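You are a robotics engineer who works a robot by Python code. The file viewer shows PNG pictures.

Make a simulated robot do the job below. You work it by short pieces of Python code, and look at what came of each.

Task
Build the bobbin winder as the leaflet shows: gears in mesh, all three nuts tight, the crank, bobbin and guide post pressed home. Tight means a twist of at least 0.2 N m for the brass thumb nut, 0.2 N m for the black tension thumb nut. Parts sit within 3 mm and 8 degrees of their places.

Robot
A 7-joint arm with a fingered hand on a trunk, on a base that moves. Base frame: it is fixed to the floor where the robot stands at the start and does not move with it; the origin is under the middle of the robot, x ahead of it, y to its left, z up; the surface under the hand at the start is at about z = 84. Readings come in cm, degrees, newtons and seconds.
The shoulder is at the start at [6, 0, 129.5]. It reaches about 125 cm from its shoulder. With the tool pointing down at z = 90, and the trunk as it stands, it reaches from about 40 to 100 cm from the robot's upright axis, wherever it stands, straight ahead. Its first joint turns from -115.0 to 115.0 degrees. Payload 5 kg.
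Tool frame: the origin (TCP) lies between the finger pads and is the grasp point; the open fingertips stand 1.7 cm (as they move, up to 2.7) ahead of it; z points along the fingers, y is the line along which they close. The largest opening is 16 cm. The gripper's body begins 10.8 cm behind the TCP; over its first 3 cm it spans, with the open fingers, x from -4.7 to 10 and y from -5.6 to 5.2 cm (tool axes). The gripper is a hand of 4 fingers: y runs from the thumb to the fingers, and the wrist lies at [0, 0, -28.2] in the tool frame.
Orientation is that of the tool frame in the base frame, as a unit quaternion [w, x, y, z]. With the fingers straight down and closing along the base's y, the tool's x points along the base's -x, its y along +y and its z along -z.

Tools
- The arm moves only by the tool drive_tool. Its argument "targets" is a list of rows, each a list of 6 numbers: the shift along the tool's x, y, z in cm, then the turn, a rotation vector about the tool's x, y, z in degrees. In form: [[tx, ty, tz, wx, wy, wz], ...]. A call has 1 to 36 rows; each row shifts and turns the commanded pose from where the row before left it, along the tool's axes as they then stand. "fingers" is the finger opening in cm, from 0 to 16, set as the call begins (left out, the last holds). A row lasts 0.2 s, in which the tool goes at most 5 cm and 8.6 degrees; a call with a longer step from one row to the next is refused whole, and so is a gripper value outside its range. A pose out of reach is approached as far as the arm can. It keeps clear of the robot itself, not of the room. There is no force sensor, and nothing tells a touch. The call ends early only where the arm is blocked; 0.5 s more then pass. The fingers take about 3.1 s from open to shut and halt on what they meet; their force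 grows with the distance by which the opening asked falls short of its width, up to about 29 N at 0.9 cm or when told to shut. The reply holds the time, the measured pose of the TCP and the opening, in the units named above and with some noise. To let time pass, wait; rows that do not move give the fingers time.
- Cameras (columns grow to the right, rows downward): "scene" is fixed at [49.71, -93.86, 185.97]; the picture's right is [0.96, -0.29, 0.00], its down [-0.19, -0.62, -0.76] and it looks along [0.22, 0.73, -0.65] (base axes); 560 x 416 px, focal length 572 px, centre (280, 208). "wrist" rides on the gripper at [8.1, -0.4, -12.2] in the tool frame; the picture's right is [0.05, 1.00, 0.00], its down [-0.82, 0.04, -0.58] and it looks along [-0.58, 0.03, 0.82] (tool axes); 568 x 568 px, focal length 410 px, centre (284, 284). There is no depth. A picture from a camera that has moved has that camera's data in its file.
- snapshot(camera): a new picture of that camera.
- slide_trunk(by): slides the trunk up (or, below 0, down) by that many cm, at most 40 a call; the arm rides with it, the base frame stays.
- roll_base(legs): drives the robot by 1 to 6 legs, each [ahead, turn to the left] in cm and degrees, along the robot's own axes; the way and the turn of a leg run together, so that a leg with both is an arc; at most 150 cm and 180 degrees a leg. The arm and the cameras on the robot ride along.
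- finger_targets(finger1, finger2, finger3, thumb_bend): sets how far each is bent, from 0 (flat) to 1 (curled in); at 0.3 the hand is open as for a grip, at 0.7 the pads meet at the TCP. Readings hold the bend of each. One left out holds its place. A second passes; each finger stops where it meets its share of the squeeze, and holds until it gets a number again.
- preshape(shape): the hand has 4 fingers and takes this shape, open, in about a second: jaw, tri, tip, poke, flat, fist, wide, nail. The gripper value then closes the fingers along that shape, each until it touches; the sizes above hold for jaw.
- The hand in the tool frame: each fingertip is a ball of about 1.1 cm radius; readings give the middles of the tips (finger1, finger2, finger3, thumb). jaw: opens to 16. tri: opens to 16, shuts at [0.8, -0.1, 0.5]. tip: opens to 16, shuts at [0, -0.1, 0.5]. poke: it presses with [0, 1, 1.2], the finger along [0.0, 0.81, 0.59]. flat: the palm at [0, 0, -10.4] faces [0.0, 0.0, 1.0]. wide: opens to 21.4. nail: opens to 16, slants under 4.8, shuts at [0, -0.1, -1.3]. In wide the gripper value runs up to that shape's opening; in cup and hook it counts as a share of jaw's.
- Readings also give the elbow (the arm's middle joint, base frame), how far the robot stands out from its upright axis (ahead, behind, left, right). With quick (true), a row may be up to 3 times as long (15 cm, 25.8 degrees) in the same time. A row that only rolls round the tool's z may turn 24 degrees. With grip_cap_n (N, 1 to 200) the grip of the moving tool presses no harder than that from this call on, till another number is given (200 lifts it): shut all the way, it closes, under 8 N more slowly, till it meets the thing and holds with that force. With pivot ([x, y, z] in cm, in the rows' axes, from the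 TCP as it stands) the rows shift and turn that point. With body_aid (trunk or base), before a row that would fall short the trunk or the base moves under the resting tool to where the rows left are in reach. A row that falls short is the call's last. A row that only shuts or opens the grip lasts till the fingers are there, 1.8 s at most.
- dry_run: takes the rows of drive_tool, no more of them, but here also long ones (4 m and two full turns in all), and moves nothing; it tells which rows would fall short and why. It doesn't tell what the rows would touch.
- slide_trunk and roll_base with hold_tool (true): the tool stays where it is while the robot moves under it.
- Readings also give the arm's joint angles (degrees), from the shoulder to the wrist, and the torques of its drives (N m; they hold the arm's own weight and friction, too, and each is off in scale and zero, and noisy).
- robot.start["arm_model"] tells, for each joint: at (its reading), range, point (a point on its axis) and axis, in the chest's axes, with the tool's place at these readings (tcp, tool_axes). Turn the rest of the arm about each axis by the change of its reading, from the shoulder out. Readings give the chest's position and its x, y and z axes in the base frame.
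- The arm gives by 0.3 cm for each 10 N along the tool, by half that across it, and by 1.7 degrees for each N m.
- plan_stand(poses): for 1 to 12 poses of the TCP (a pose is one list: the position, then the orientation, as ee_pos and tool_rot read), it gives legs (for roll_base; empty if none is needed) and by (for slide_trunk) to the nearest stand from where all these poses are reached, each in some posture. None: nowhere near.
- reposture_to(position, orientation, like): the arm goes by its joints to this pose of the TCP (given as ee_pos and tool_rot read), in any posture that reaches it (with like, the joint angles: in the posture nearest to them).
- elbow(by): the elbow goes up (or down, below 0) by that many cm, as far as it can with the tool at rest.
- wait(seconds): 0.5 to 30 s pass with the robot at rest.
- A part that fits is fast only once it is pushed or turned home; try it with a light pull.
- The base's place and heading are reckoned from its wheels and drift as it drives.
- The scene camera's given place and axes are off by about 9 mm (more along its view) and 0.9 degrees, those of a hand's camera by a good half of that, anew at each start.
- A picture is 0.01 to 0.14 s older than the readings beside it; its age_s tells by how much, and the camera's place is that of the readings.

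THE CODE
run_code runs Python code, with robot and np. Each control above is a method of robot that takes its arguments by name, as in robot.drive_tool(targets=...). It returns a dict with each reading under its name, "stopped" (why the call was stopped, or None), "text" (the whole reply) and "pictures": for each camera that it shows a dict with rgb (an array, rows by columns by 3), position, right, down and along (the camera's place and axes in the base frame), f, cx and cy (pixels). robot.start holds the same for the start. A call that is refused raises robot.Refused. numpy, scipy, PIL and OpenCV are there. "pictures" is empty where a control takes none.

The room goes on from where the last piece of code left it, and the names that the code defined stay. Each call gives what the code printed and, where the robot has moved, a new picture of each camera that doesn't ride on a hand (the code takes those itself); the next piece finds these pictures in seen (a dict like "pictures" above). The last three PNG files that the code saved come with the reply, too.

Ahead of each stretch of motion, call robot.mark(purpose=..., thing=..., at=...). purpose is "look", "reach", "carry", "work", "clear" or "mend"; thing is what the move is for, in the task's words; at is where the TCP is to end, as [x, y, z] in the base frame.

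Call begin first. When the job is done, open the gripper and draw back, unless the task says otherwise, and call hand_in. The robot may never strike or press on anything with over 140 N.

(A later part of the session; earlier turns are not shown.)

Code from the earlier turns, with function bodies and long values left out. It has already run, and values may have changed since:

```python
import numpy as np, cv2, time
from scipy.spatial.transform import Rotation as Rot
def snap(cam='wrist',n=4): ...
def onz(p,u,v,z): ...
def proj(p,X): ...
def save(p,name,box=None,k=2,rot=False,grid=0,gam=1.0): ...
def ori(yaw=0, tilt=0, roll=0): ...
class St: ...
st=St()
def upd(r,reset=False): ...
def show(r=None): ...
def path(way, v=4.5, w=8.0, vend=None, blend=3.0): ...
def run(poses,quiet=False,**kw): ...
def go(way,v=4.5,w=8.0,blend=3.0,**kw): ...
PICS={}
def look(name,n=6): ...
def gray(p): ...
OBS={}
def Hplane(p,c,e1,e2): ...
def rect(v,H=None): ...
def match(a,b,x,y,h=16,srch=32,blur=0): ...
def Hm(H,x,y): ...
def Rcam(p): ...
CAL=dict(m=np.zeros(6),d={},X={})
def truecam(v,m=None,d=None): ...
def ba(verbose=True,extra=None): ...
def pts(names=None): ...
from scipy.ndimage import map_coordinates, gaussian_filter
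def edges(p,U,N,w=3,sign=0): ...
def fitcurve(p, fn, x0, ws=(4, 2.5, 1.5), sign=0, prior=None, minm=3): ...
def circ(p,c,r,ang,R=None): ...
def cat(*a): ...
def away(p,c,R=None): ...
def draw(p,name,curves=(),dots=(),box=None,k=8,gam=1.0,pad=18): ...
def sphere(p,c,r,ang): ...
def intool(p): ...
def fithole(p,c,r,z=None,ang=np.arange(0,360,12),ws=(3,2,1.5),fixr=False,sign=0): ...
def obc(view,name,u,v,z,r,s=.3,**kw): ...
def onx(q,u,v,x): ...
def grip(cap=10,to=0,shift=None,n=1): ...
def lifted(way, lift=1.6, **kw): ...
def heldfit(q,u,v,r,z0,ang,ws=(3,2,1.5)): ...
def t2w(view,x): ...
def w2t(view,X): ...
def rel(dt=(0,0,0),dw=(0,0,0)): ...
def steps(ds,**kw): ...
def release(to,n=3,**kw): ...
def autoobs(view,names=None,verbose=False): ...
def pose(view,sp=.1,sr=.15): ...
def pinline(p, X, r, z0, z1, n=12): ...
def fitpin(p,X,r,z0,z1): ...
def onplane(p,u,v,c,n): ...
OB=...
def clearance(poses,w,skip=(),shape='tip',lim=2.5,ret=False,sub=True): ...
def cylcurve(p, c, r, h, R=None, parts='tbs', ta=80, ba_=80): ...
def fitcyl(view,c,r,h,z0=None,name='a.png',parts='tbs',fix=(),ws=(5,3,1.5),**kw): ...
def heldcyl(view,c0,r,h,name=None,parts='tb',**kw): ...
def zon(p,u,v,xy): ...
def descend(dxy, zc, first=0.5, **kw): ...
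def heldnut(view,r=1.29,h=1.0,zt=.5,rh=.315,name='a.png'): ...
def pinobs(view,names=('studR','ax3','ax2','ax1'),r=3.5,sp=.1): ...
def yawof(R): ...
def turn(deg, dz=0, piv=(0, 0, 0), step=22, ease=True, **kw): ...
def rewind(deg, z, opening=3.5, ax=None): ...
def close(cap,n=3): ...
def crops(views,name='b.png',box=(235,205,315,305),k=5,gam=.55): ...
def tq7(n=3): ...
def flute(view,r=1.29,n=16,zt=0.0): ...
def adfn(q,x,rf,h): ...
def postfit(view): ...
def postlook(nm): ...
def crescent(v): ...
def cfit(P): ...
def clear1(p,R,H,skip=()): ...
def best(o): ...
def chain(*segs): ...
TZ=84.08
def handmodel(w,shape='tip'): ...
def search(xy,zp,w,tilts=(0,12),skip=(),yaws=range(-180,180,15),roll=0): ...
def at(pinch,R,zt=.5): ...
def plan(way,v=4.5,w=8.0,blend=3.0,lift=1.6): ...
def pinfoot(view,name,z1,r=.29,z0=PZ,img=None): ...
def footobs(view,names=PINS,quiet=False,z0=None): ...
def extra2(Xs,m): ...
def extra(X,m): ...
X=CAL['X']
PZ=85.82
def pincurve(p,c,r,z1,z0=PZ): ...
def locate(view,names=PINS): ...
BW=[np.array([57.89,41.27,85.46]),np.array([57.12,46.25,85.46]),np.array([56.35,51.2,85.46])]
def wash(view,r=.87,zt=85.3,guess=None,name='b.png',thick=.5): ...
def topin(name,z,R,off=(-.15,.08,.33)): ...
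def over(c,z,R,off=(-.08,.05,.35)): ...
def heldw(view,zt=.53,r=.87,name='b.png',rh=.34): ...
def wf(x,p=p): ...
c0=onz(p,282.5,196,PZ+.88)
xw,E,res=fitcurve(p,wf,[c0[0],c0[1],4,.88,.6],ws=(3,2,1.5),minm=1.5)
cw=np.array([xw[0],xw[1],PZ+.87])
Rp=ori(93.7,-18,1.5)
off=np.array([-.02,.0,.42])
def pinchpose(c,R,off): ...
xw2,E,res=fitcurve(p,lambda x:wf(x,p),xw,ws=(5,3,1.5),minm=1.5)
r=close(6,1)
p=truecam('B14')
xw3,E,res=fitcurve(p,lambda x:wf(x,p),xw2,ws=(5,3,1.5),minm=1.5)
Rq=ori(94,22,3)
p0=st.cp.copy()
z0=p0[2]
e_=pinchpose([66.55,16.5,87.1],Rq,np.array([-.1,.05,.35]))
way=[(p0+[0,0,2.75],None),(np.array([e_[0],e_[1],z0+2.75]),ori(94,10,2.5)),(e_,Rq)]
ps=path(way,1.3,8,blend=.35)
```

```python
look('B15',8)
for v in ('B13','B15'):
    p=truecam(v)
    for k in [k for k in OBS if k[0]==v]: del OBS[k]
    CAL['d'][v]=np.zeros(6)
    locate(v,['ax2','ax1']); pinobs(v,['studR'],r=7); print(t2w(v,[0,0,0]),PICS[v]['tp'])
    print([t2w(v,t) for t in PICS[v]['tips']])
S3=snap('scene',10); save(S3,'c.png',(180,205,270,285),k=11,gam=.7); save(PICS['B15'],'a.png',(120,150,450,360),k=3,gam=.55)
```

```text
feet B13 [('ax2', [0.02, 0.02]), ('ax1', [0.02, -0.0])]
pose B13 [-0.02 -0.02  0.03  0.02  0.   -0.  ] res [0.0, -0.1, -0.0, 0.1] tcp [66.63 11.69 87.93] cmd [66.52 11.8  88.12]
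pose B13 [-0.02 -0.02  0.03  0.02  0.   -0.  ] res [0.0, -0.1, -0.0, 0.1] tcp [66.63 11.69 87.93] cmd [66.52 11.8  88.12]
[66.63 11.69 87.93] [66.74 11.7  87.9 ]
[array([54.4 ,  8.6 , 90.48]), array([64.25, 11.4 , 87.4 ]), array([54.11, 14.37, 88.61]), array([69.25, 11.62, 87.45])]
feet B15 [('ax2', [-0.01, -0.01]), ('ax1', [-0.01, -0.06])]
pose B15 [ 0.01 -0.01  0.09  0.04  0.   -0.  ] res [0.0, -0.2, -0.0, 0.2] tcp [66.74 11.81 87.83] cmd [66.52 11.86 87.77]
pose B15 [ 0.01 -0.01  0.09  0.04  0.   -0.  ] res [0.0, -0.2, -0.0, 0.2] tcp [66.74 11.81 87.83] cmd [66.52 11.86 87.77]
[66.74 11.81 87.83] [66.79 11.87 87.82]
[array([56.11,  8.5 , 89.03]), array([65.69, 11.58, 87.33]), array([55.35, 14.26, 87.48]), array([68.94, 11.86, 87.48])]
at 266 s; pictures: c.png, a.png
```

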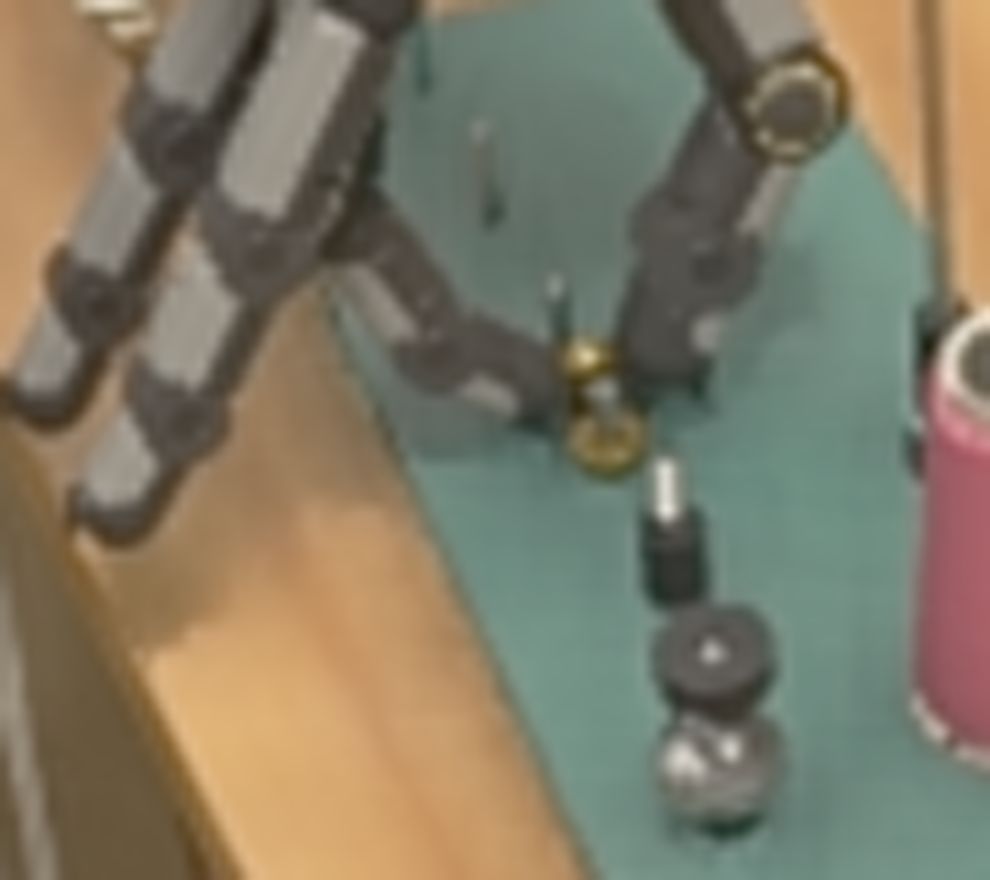

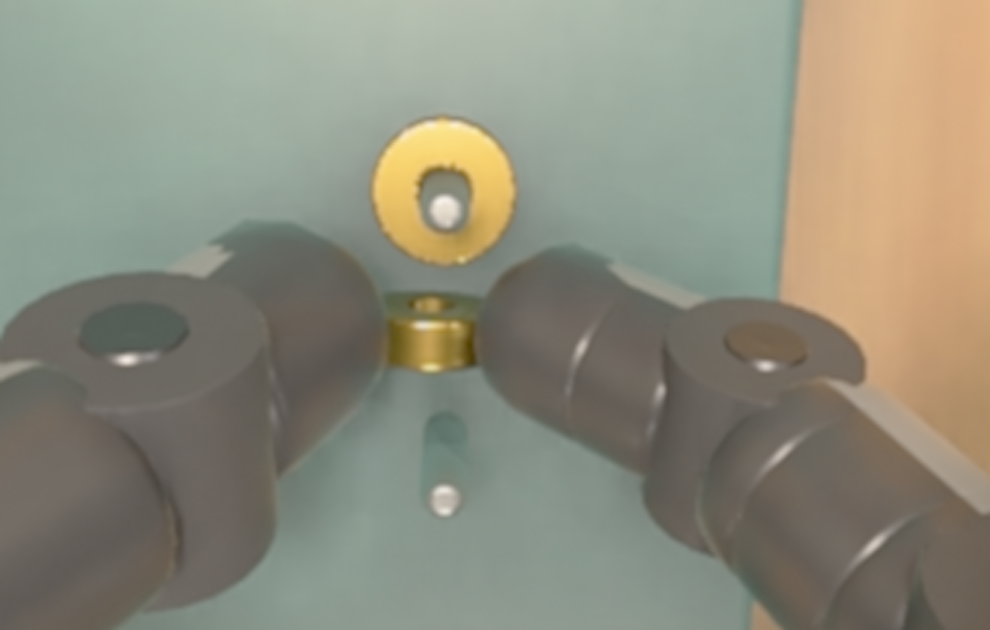

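```python
p=truecam('B15'); print(onz(p,263.3,250.3,PZ+.87), onz(p,263,265.5,PZ+1.74))
cw=np.array([66.98,11.72]); Rp=ori(93.7,0,0)
p0=st.cp.copy()
run([(p0+[0,0,.35],st.cR)]*1,fingers=2.3,quiet=True)
tg=pinchpose([*cw,87.22],Rp,np.array([-.1,.03,.36]))
ps=path([(tg+[0,0,.15],Rp)],1,7)+[(tg,Rp)]; print(len(ps)); run(ps)
look('B16'); locate('B16',['ax2','ax1']); p=truecam('B16')
xw2,E,res=fitcurve(p,lambda x:wf(x,p),[*cw,3.7,.87,.58],ws=(6,3,1.5),minm=1.5); print(xw2,res,'pinch',t2w('B16',[0,-.12,.5]))
draw(p,'b.png',[wf(xw2,p)[0]],[E],k=8,gam=.6,pad=40)
```

```text
[67.2  11.43 86.69] [67.16 11.79 87.56]
5
t 268.2 p [66.91, 11.66, 87.66] cmd-p [-0.15  0.08  0.42] dR [-0.08 -0.08  0.05] grip 2.54 stopped None
  j [24.1, 40.8, 45.1, 121.0, -48.2, 38.2, -129.2] tq [-2.72, -33.23, 9.29, -8.45, -0.04, -0.1, -0.62]
feet B16 [('ax1', [0.02, -0.09])]
pose B16 [-0.02  0.04  0.04  0.01  0.    0.  ] res [0.0, 0.0] tcp [66.81 11.76 87.65] cmd [66.76 11.74 88.08]
[66.67 11.71  3.25  0.88  0.59] 0.1678418610628965 pinch [66.93 11.77 87.15]
at 268 s; pictures: scene, b.png
```

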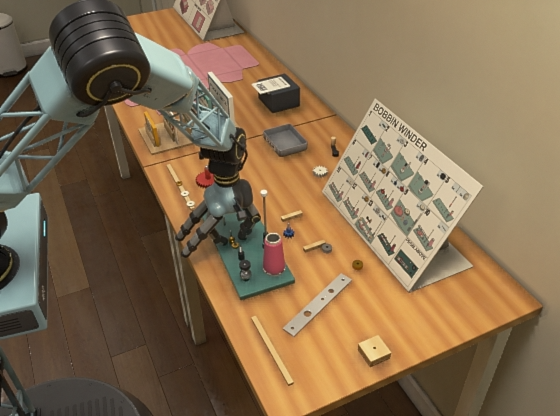

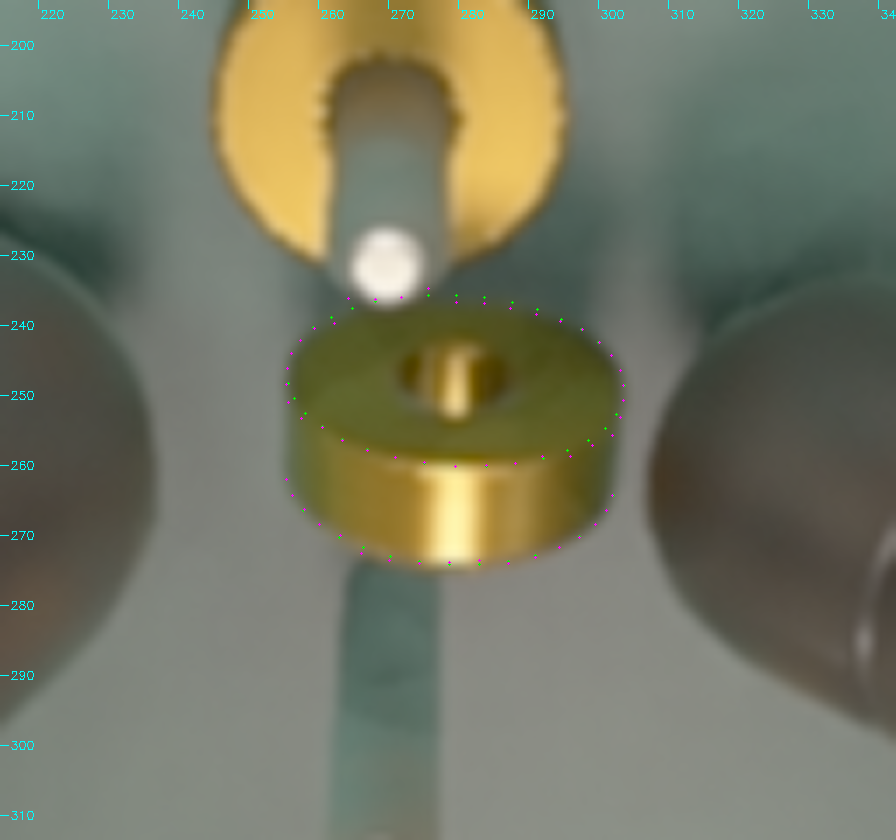

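```python
run([(st.cp+[-.12,-.03,-.04],st.cR)],quiet=True)
r=close(6,1); show(); print(r['fingertips'])
look('B17',2)
steps([[0,0,.25],[0,0,.3]]); print(st.r['fingertips'])
look('B18',2); crops(['B16','B17','B18'],'a.png',box=(230,195,320,305),k=4)
```

```text
t 270.1 p [66.75, 11.55, 87.73] cmd-p [-0.11  0.16  0.31] dR [-0.08 -0.08  0.05] grip 1.36 stopped None
  j [24.2, 40.7, 45.1, 121.2, -48.2, 38.1, -129.2] tq [-3.81, -34.11, 9.9, -8.92, 0.04, 0.02, -0.5]
[[3.0, 11.57, -0.67], [-0.03, 1.53, 0.54], [-3.02, 11.54, -0.74], [-0.01, -1.99, 0.4]]
t 271.0 p [66.72, 11.56, 88.1] cmd-p [-0.08  0.15  0.49] dR [-0.08 -0.08  0.05] grip 1.16 stopped None
  j [24.6, 40.3, 45.6, 121.2, -47.7, 38.5, -129.6] tq [-3.78, -33.07, 10.16, -9.47, 0.02, -0.12, -0.63]
[[3.03, 9.82, 0.34], [-0.04, 1.38, 0.58], [-2.96, 9.47, 0.39], [0.01, -1.85, 0.23]]
at 271 s; pictures: scene, a.png
```

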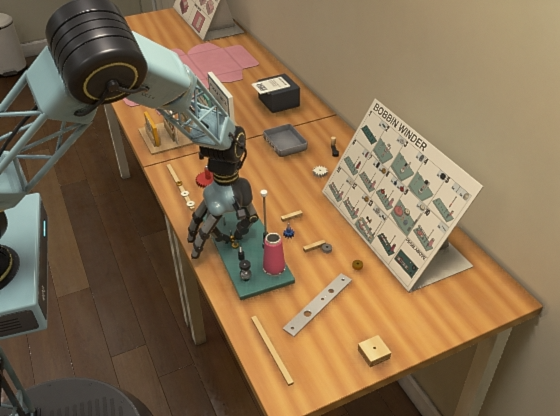

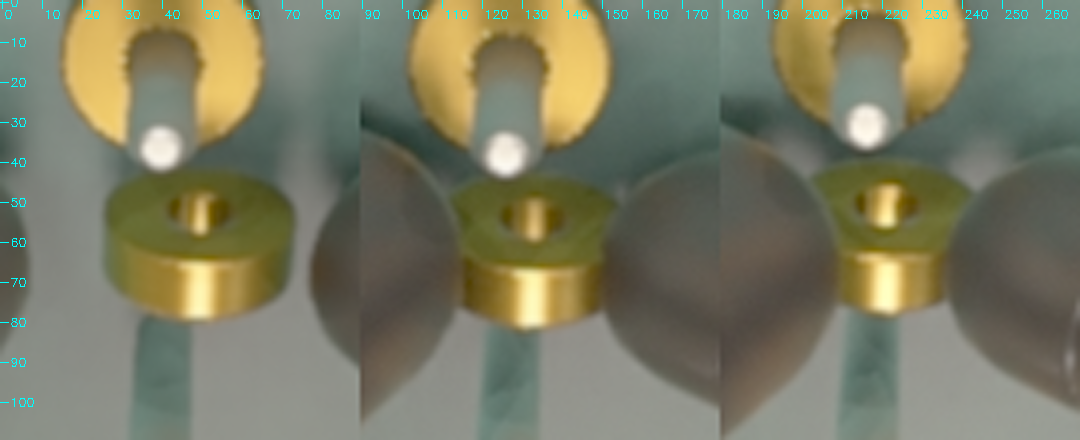

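```python
look('B19',2)
r=robot.wait(seconds=.5); upd(r); print(r['grip_width'],r['fingertips'],r['clock'])
look('B20',2); crops(['B18','B19','B20'],'a.png',box=(230,195,320,305),k=4)
```

```text
1.16 [[3.04, 9.49, 0.43], [-0.04, 1.38, 0.58], [-2.96, 9.47, 0.39], [0.01, -1.85, 0.23]] 271.6
at 272 s; pictures: scene, a.png
```

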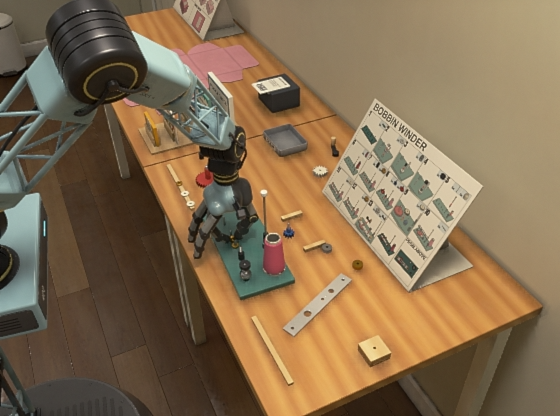

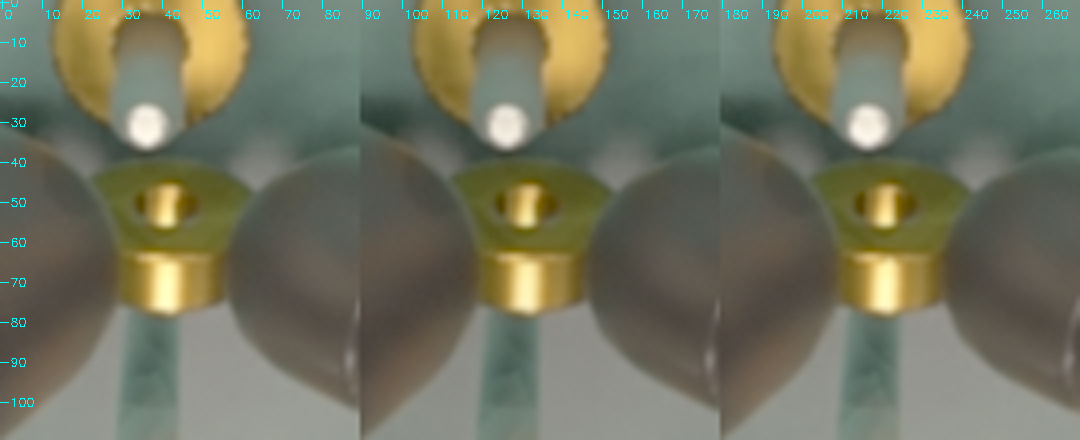

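```python
Rq=ori(94,-35,2)
p0=st.cp.copy()
e_=pinchpose([66.6,15.95,87.45],Rq,np.array([-.1,.08,.4]))
way=[(np.r_[p0[:2],91.1],None),(np.array([e_[0],e_[1]-.3,91.1]),ori(94,-18,1)),(e_+[0,0,.9],Rq),(e_,Rq)]
ps=path(way,1.25,6,blend=.35); clearance(ps,1.2,lim=1.6); print(np.round([p for p,R in ps],2))
assert clearance(ps,1.2,lim=1.6,ret=True)[0][0][0]>.4
robot.mark(purpose='mend',thing='brass washer',at=e_.tolist())
run(ps)
look('B21',4); save(PICS['B21'],'a.png',(160,150,400,400),k=4,gam=.6)
```

```text
clear 11 [('ax2', 0.81, 'ttip', 0), ('ax3', 0.84, 'ttip', 0), ('plate', 0.96, 'ttip', 10), ('table', 1.26, 'idle', 10), ('knob', 1.43, 'body', 1), ('w3', 1.48, 'ttip', 0)]
[[66.64 11.71 89.16]
 [66.64 11.71 90.3 ]
 [66.61 12.16 91.1 ]
 [66.54 13.3  91.1 ]
 [66.47 14.44 91.1 ]
 [66.4  15.58 91.1 ]
 [66.38 16.07 90.69]
 [66.38 16.17 90.07]
 [66.38 16.27 89.44]
 [66.38 16.31 88.72]
 [66.38 16.31 88.26]]
t 274.1 p [66.48, 16.23, 87.82] cmd-p [-0.1   0.08  0.44] dR [0.19 0.28 0.14] grip 1.16 stopped None
  j [-6.8, 46.4, 32.1, 109.8, -56.4, 69.2, -108.0] tq [-4.24, -41.45, 7.98, -8.85, -0.5, 0.81, -0.8]
at 274 s; pictures: scene, a.png
```

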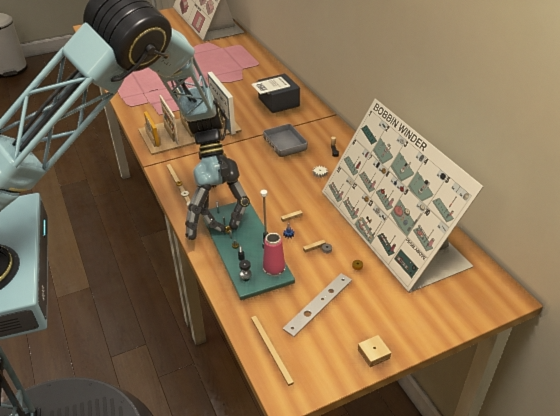

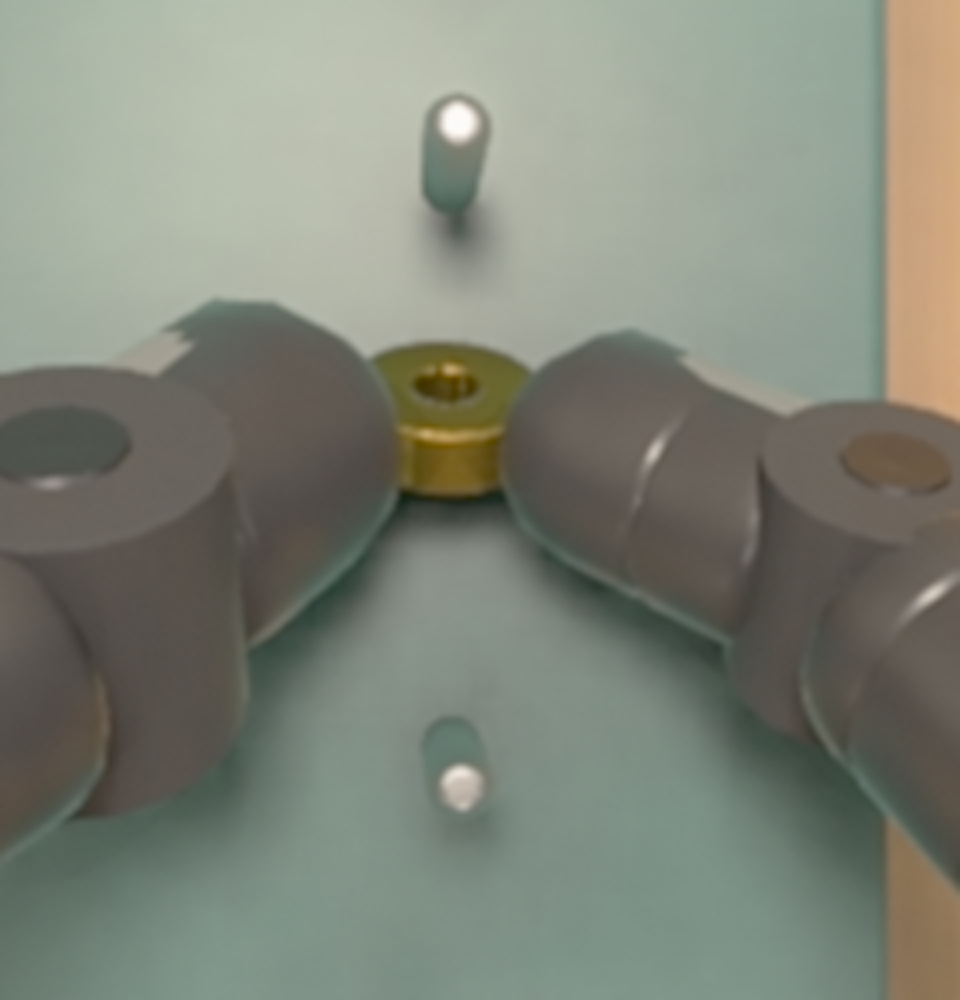

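```python
release(2.8,3)
look('B22',4); save(PICS['B22'],'a.png',(160,150,400,400),k=4,gam=.6)
locate('B22',['ax2','ax1'])
C=wash('B22',zt=PZ+.59,guess=onz(truecam('B22'),272,265,PZ+.59))
```

```text
feet B22 [('ax2', [-0.03, 0.08]), ('ax1', [-0.04, 0.07])]
pose B22 [ 0.04 -0.07  0.03 -0.01 -0.   -0.03] res [0.1, -0.1, -0.1, 0.0] tcp [66.52 16.36 87.85] cmd [66.38 16.31 88.26]
washer B22 [66.63 16.43 86.41] 0.858 res 0.11 tool [-0.88 -0.14  1.13] pinch [66.62 16.08 87.44]
at 276 s; pictures: scene, a.png, b.png
```

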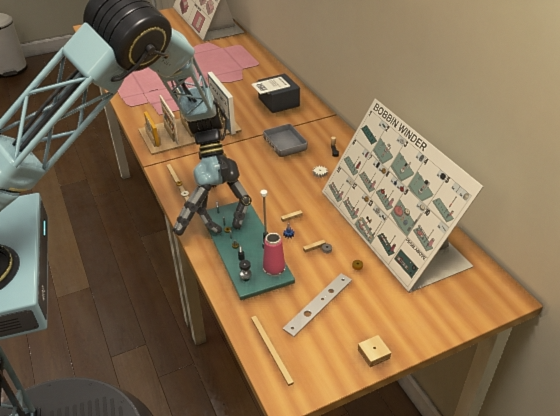

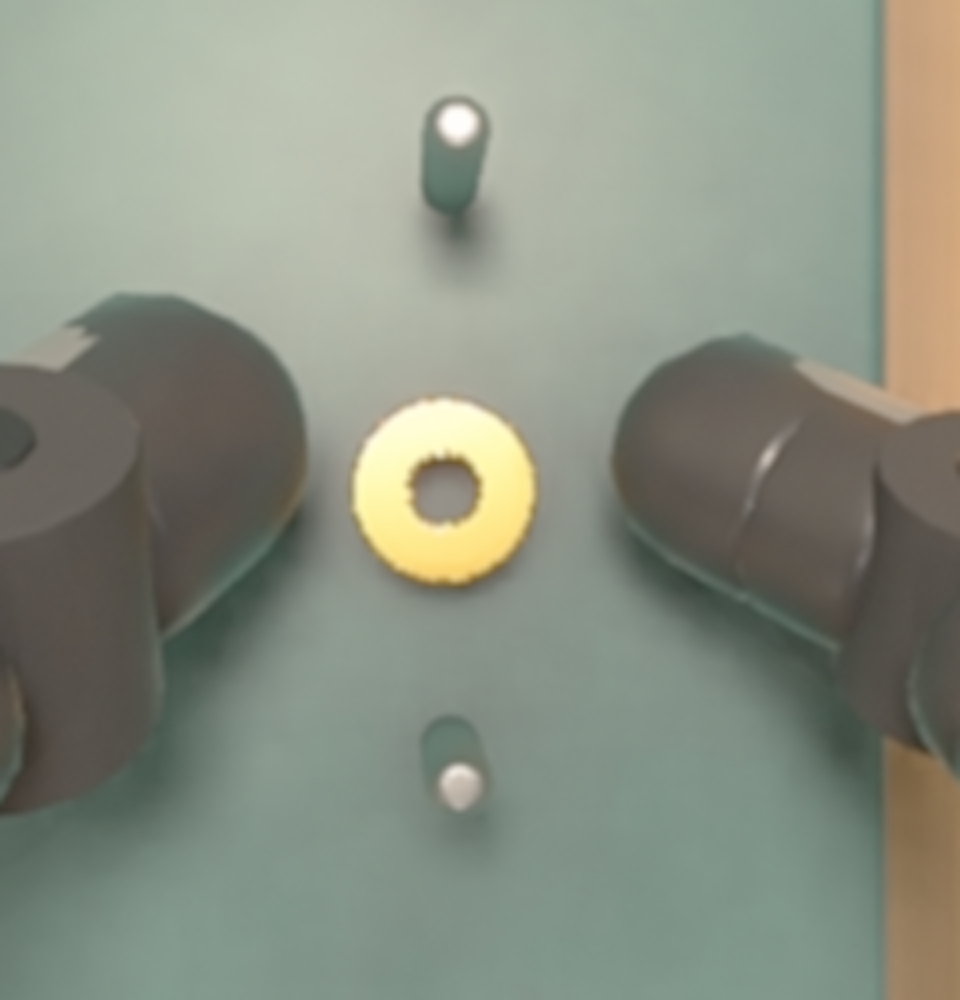

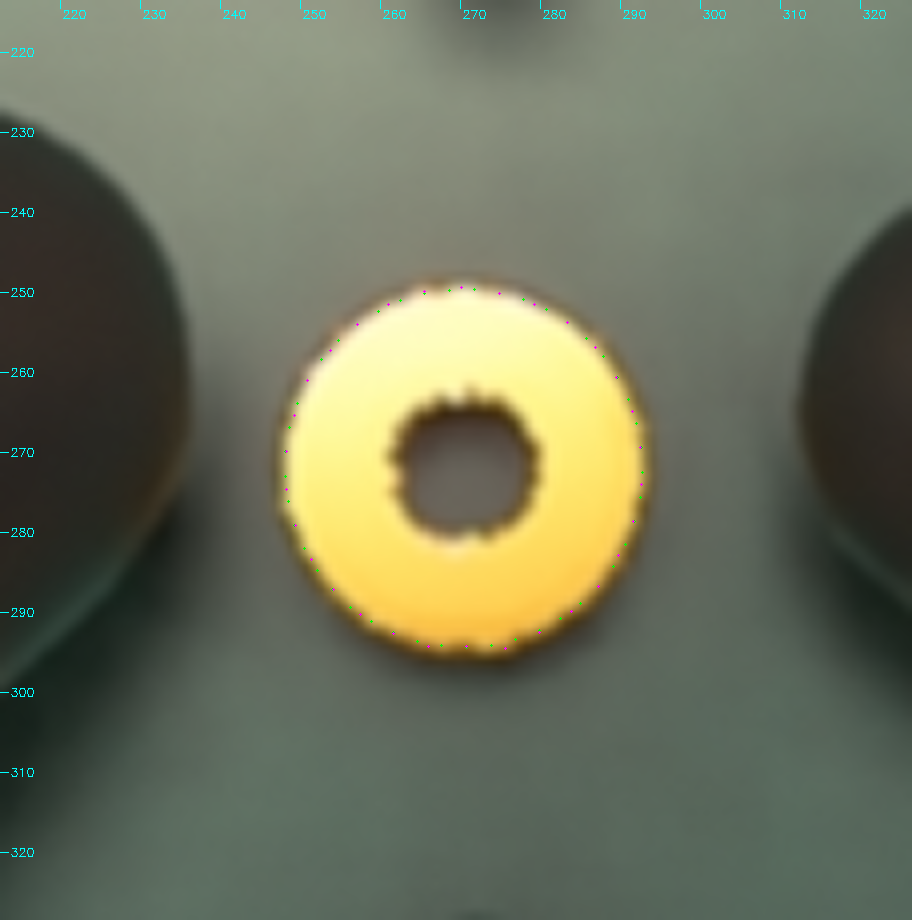

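```python
cw=C.copy(); Rn=ori(94,0,0)
def tcppose(c,z,R,off): return np.r_[c[:2],z]-R.apply([0,-.13,0])+np.array(off)
offn=[-.08,.05,.4]
go([(tcppose(cw,88.6,Rn,offn),Rn)],v=1.5,w=8,quiet=True)
upd(robot.preshape(shape='nail'))
r=release(2.9,1); 
while r['grip_width']>3.2: r=release(2.9,2)
print(r['fingertips'],r['clock'])
descend(np.zeros(2),85.82+.35+.4)
look('B23'); locate('B23',['ax2','ax1']); C=wash('B23',zt=PZ+.59,guess=cw); print(t2w('B23',[0,-.13,0]),st.r['fingertips'])
save(PICS['B23'],'a.png',(160,150,400,400),k=4,gam=.6)
```

```text
[[2.98, 12.27, -1.41], [-0.01, 2.37, -1.22], [-3.01, 12.29, -1.38], [0.02, -2.67, -1.38]] 281.7
t 283.2 p [66.57, 16.42, 86.24] cmd-p [-0.15  0.05  0.33] dR [ 0.   -0.    0.19] grip 2.89 stopped None
  j [18.1, 42.8, 44.0, 119.8, -50.2, 38.0, -123.3] tq [-4.6, -35.35, 10.11, -9.11, -0.14, -0.03, -0.51]
feet B23 [('ax2', [-0.04, 0.03]), ('ax1', [-0.04, 0.02])]
pose B23 [ 0.04 -0.04  0.02  0.01  0.   -0.02] res [0.0, -0.1, -0.1, 0.1] tcp [66.52 16.41 86.19] cmd [66.42 16.47 86.57]
washer B23 [66.63 16.43 86.41] 0.863 res 0.18 tool [-0.01 -0.11 -0.22] pinch [66.62 16.41 85.69]
[66.65 16.41 86.19] [[3.0, 12.4, -1.34], [-0.01, 2.56, -1.21], [-2.91, 12.27, -1.17], [0.02, -2.67, -1.38]]
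at 283 s; pictures: scene, b.png, a.png
```

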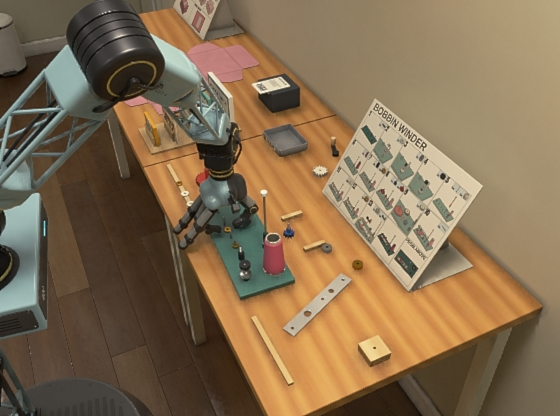

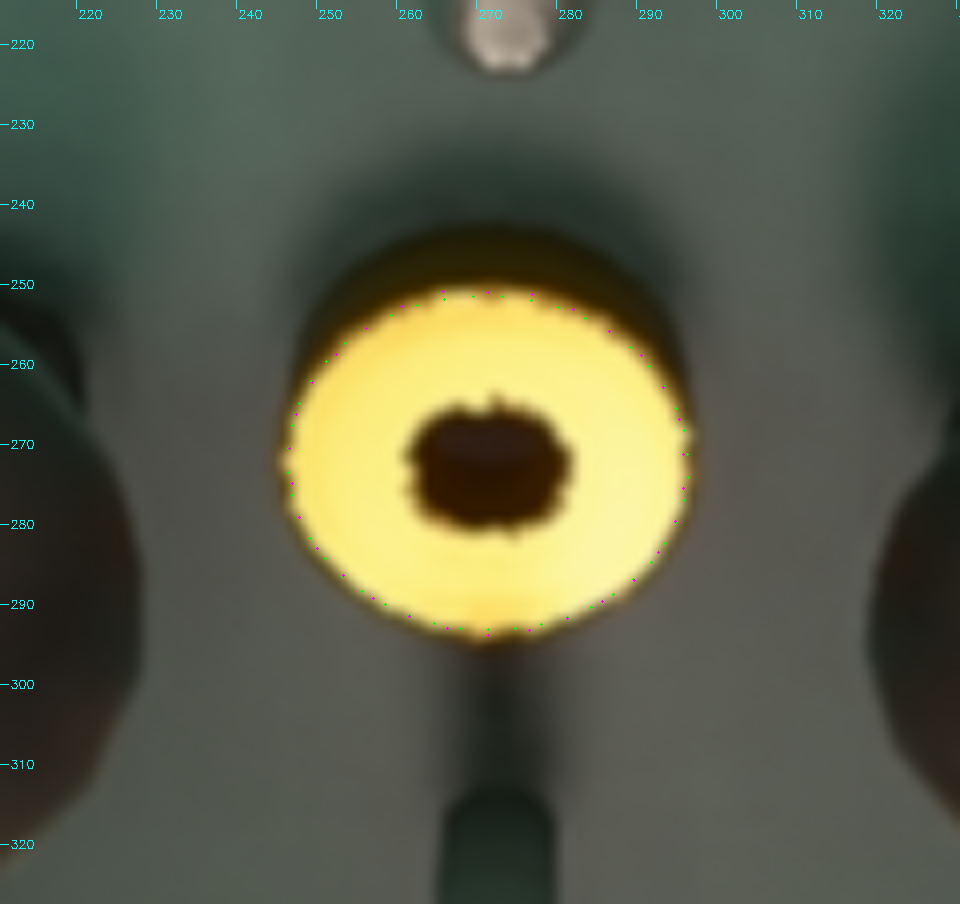

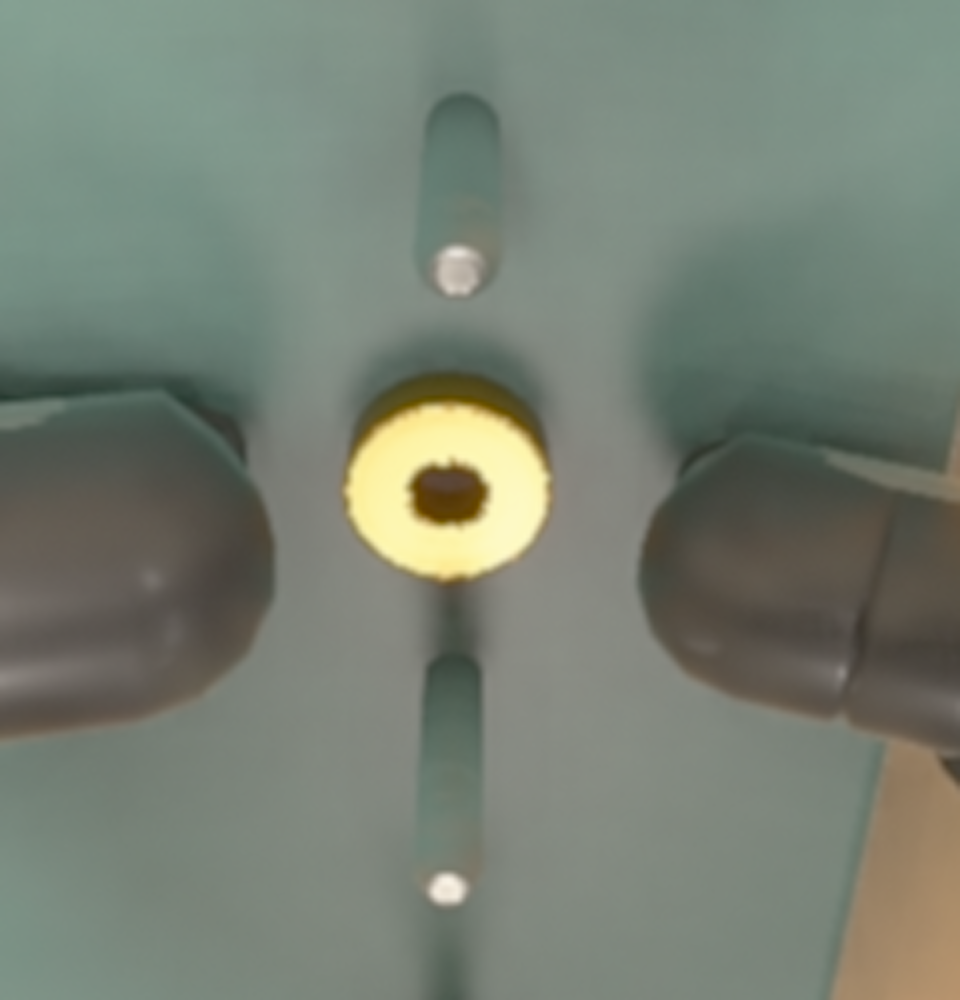

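```python
steps([[0,.01,-.2],[0,0,-.1]])
r=close(5,1); show(); print(r['fingertips'])
look('B24',2)
steps([[0,0,.4],[0,0,.6]]); print(st.r['fingertips'])
look('B25',3); crops(['B23','B24','B25'],'a.png',box=(225,215,320,325),k=4)
```

```text
t 283.8 p [66.62, 16.44, 86.03] cmd-p [-0.2   0.04  0.24] dR [ 0.   -0.    0.19] grip 2.89 stopped None
  j [17.9, 43.0, 43.7, 119.7, -50.5, 37.8, -123.1] tq [-4.3, -34.54, 10.61, -8.05, -0.01, -0.06, -0.5]
t 285.5 p [66.62, 16.43, 86.07] cmd-p [-0.2   0.05  0.2 ] dR [0.08 0.08 0.19] grip 0.96 stopped None
  j [17.9, 43.0, 43.7, 119.8, -50.5, 37.8, -123.1] tq [-3.37, -35.11, 9.91, -8.21, 0.14, -0.06, -0.72]
[[3.0, 11.42, -0.54], [0.0, 1.41, -1.23], [-2.98, 11.43, -0.59], [0.08, -2.0, -1.36]]
t 286.4 p [66.55, 16.53, 86.91] cmd-p [-0.13 -0.05  0.36] dR [0.08 0.08 0.19] grip 0.94 stopped None
  j [18.6, 42.1, 44.7, 119.9, -49.5, 38.5, -123.8] tq [-2.24, -34.41, 8.89, -9.9, -0.05, -0.17, -0.53]
[[3.0, 10.62, -0.1], [0.0, 1.41, -1.23], [-3.07, 10.58, -0.06], [0.08, -2.0, -1.36]]
at 286 s; pictures: scene, a.png
```

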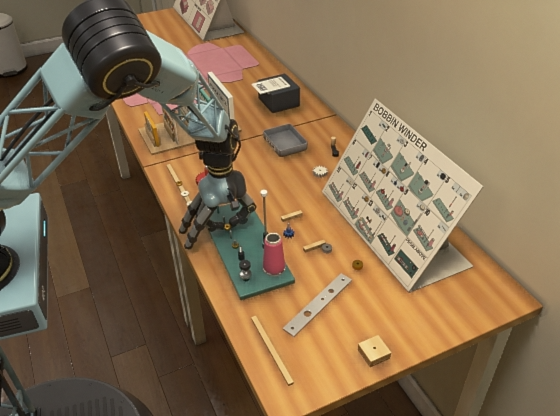

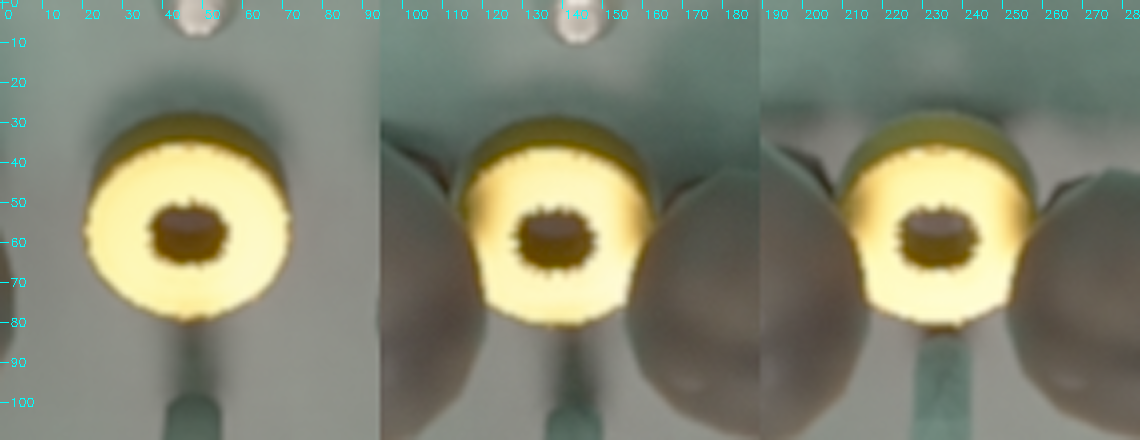

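```python
def heldw(view,zt=.41,r=.86,name='b.png',rh=.34,v0=263):
    q=intool(PICS[view]); ang=np.r_[np.arange(-50,51,5),180+np.arange(-35,36,5)]
    g=gaussian_filter(gray(q),.8); bst=None
    for dv in np.arange(-16,16,1.):
        for du in (-3,0,3):
            c=onz(q,271+du,v0+dv,zt); U,N=circ(q,c,r,ang); Uh,Nh=circ(q,c,rh,np.arange(0,360,20))
            sm=lambda P:map_coordinates(g,[P[:,1],P[:,0]],order=1)
            s=np.mean(sm(U-1.5*N)-sm(U+1.5*N))+np.mean(sm(Uh+1.5*Nh)-sm(Uh-1.5*Nh))
            if bst is None or s>bst[0]: bst=(s,c)
    C,rr,E,res=fithole(q,bst[1],r,ang=ang,ws=(3,2,1.5)); Ch,rh_,Eh,resh=fithole(q,C,rh,ws=(2,1.5))
    W=t2w(view,C); print('held',view,'tool',C,round(rr,3),'hole',Ch,round(rh_,3),'res',round(res,2),'world',W)
    if name: draw(q,name,[circ(q,C,rr,np.arange(0,360,8))[0]],[E,Eh],k=8,pad=45,gam=.7)
    return W
W=heldw('B25',zt=-.32,name=None); ht=w2t('B25',W)
tg=np.r_[X['ax2f'][:2],89.4]-Rn.apply([ht[0],ht[1],0])+[-.1,.04,0]
robot.mark(purpose='carry',thing='brass washer',at=[66.84,13.39,86.1])
go([(np.r_[st.cp[:2],89.5],None),(tg,None)],v=1.1,blend=.4)
look('B26'); locate('B26',['ax2','ax1']); W=heldw('B26',zt=-.32); print('needed',X['ax2f'][:2]-W[:2])
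p=truecam('B26'); print('ax2 top px',proj(p,X['ax2']),'ax3 top',proj(p,X['ax3']),'ax1 top',proj(p,X['ax1'])); save(PICS['B26'],'a.png',(200,110,345,400),k=4,gam=.6,grid=10)
```

```text
held B25 tool [-0.   -0.21 -0.32] 0.887 hole [ 0.   -0.2  -0.32] 0.352 res 0.26 world [66.62 16.57 87.18]
t 288.0 p [66.8, 13.26, 89.07] cmd-p [-0.26  0.16  0.33] dR [0.08 0.08 0.19] grip 0.93 stopped None
  j [23.6, 40.0, 46.8, 120.8, -47.4, 39.6, -128.4] tq [-4.33, -33.38, 10.0, -9.32, 0.1, -0.07, -0.56]
feet B26 [('ax2', [0.18, 0.05]), ('ax1', [0.18, 0.02])]
pose B26 [-0.17 -0.05  0.02  0.02  0.02  0.01] res [0.1, -0.1, 0.0, 0.1] tcp [66.58 13.33 88.99] cmd [66.54 13.42 89.4 ]
held B26 tool [ 0.   -0.21 -0.32] 0.886 hole [ 0.01 -0.2  -0.32] 0.355 res 0.18 world [66.79 13.34 89.31]
needed [0.05 0.05]
ax2 top px [268.12 258.56] ax3 top [268.91 166.48] ax1 top [267.28 370.03]
at 288 s; pictures: scene, b.png, a.png
```

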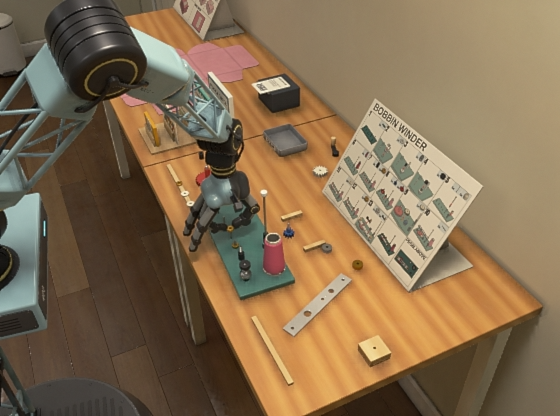

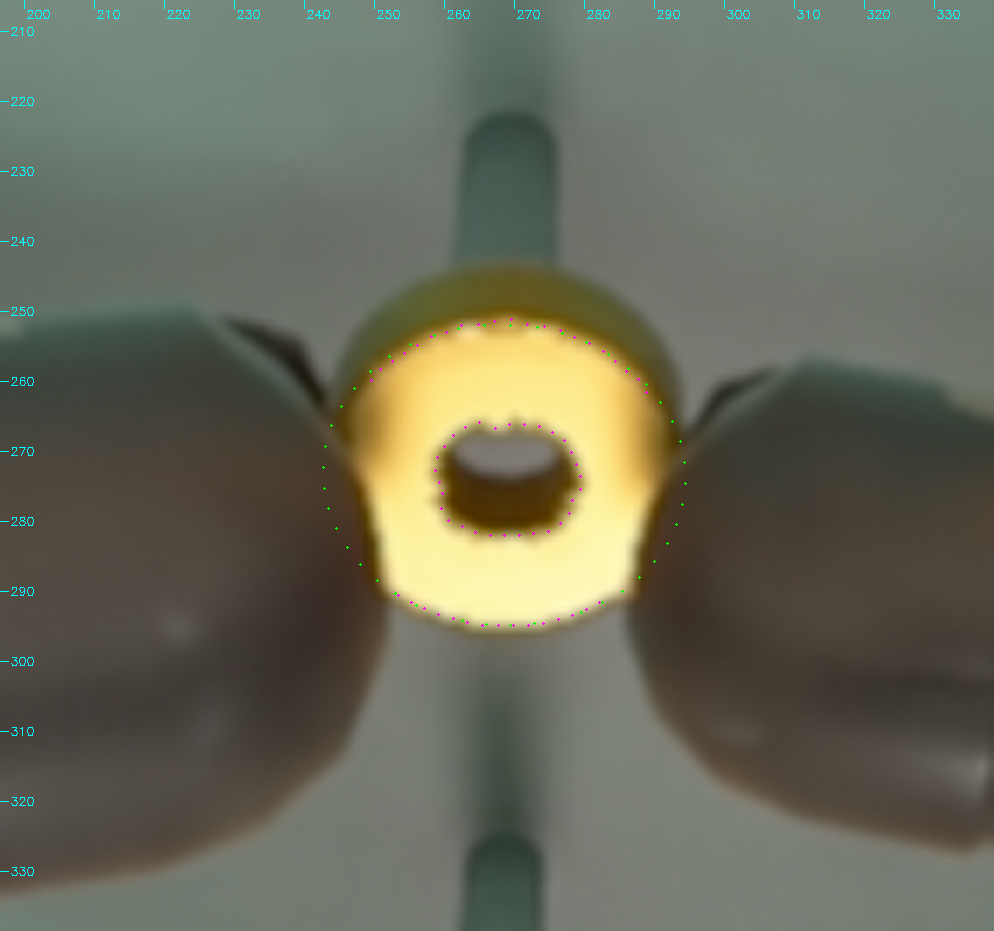

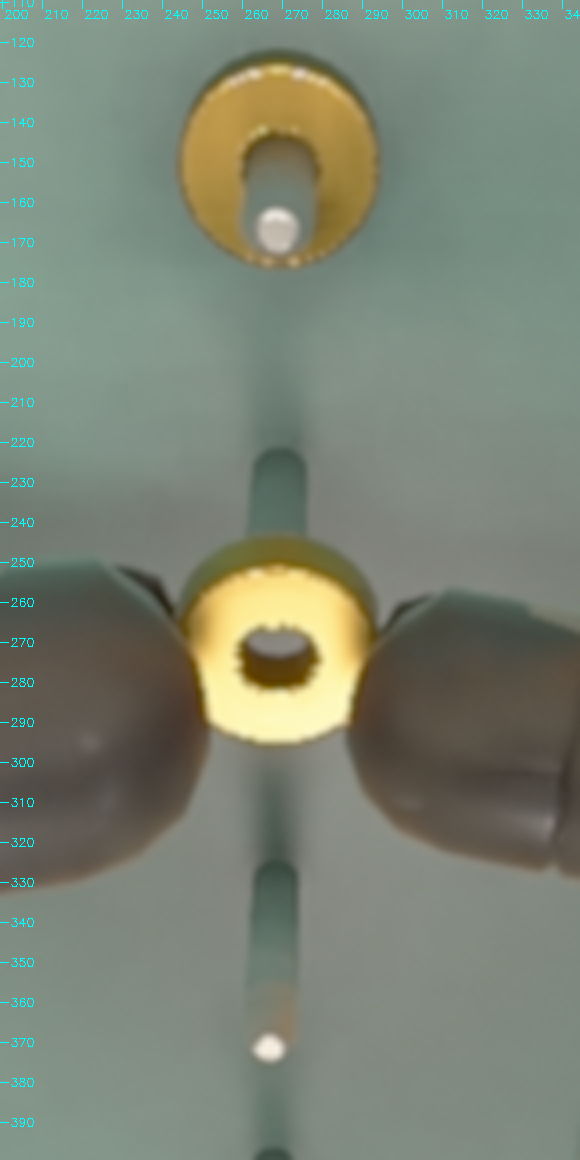

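```python
descend(np.array([.03,.02]),st.cp[2]-1.15)
look('B27',3); locate('B27',['ax2','ax1']); W=heldw('B27',zt=-.32,name='a.png'); d=X['ax2f'][:2]-W[:2]; print('needed',d)
assert np.linalg.norm(w2t('B27',W)-ht)<.1
descend(d*.4,86.6)
look('B28',3); W=heldw('B28',zt=-.32)
```

```text
t 288.9 p [66.7, 13.3, 87.81] cmd-p [-0.13  0.14  0.44] dR [ 0.   -0.    0.19] grip 0.93 stopped None
  j [22.6, 40.9, 45.6, 120.8, -48.5, 38.8, -127.4] tq [-3.28, -33.45, 8.71, -7.8, -0.03, 0.21, -0.54]
feet B27 [('ax1', [0.16, 0.06])]
pose B27 [-0.15 -0.03 -0.02 -0.01  0.01  0.03] res [0.1, -0.0] tcp [66.64 13.4  87.89] cmd [66.57 13.44 88.25]
held B27 tool [ 0.38 -0.07 -0.32] 0.727 hole [ 0.4  -0.09 -0.32] 0.321 res 0.93 world [66.72 13.03 88.21]
needed [0.12 0.36]
Traceback (most recent call last):
  File "code147", line 3, in <module>
    assert np.linalg.norm(w2t('B27',W)-ht)<.1
           ^^^^^^^^^^^^^^^^^^^^^^^^^^^^^^^^^^
AssertionError
at 289 s; pictures: scene, a.png
```

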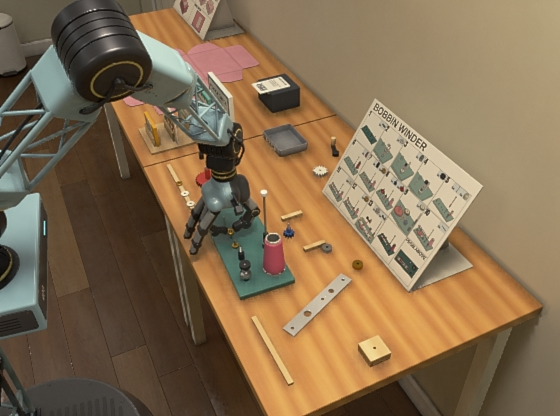

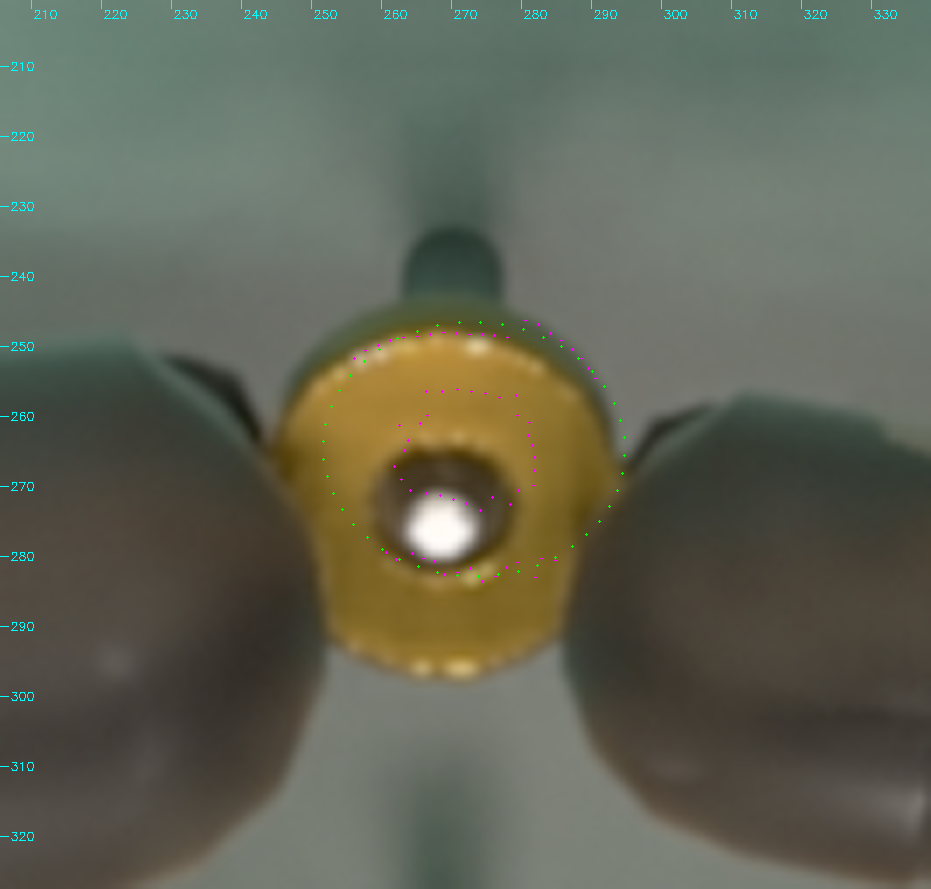

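```python
descend(np.array([0.02,.08]),86.75)
look('B28',3)
robot.mark(purpose='clear',thing='brass washer',at=(st.cp+[0,0,4]).tolist())
release(3.0,2); look('B29',3); crops(['B27','B28','B29'],'a.png',box=(225,215,320,335),k=4)
```

```text
t 289.8 p [66.74, 13.51, 86.48] cmd-p [-0.15  0.01  0.27] dR [ 0.   -0.    0.19] grip 0.91 stopped None
  j [21.4, 42.0, 44.0, 120.7, -50.0, 37.6, -126.3] tq [-3.86, -34.27, 8.85, -9.07, -0.07, -0.23, -0.6]
at 291 s; pictures: scene, a.png
```

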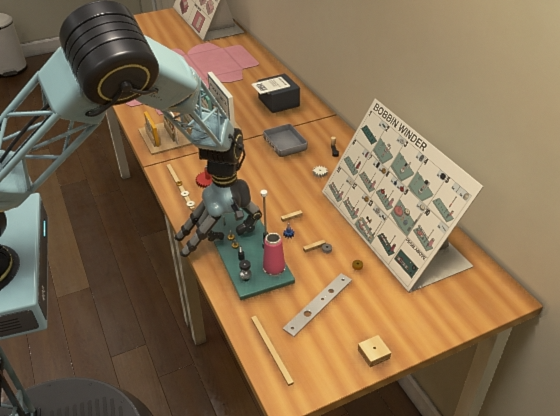

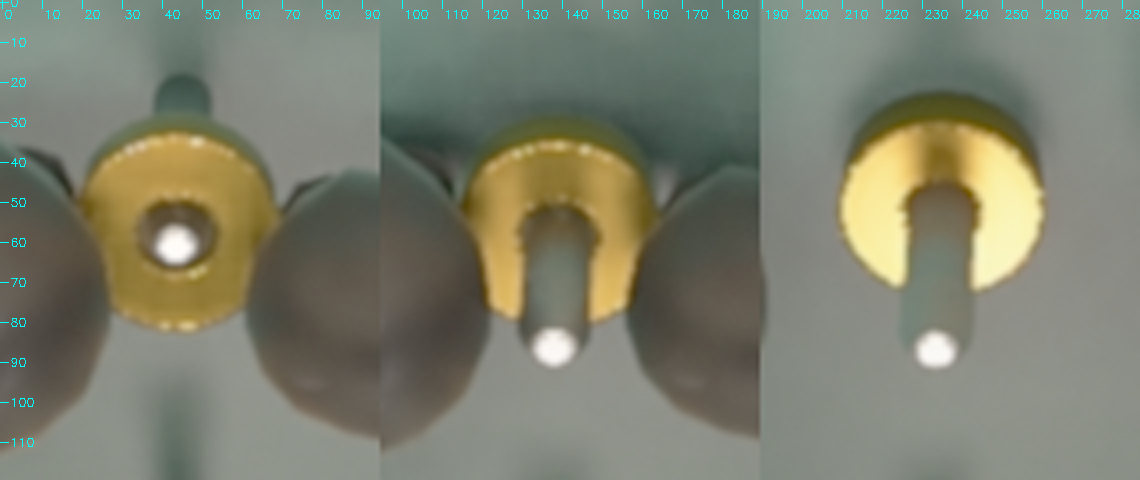

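```python
OB['w2']=(*X['ax2f'][:2],.9,86.42); BW[0]=np.array([57.97,41.38,85.42])
go([(st.cp+[0,0,3.2],None),(np.array([62.5,19,92.5]),ori(100,0,0))],v=3.5,blend=1.5,quiet=True)
upd(robot.preshape(shape='tip'))
Rw=ori(113,0,.5)
way=[(np.array([57.9,37,92.5]),Rw),(over(BW[0],89.3,Rw),Rw),(over(BW[0],87.3,Rw),Rw)]
ps=plan(way,v=2.2,lift=0,blend=1.5); clearance(ps,2.8,lim=2.0); clearance(ps[:-5],9,lim=2.0); print(len(ps))
robot.mark(purpose='reach',thing='brass washer',at=[57.97,41.38,85.85])
run(ps,fingers=2.8)
look('B30'); C=wash('B30',guess=BW[0],zt=85.42,r=.86); save(PICS['B30'],'a.png',k=2,gam=.7)
```

```text
clear 13 [('studL', 1.42, 'ttip', 2), ('bw1', 1.57, 'ftip', 12), ('redG', 1.88, 'ttip', 12)]
clear 8 [('studL', 1.14, 'ttip', 2)]
13
t 296.9 p [57.92, 41.46, 87.85] cmd-p [-0.12 -0.07  0.3 ] dR [0.35 0.24 0.16] grip 3.04 stopped None
  j [-5.8, 47.3, 49.0, 111.8, -50.5, 46.0, -118.6] tq [-2.6, -37.74, 12.34, -8.87, -0.06, -0.15, -0.57]
washer B30 [58.06 41.23 85.42] 0.85 res 0.11 tool [ 0.09 -0.07  2.26] pinch [58.06 41.35 87.18]
at 297 s; pictures: scene, b.png, a.png
```

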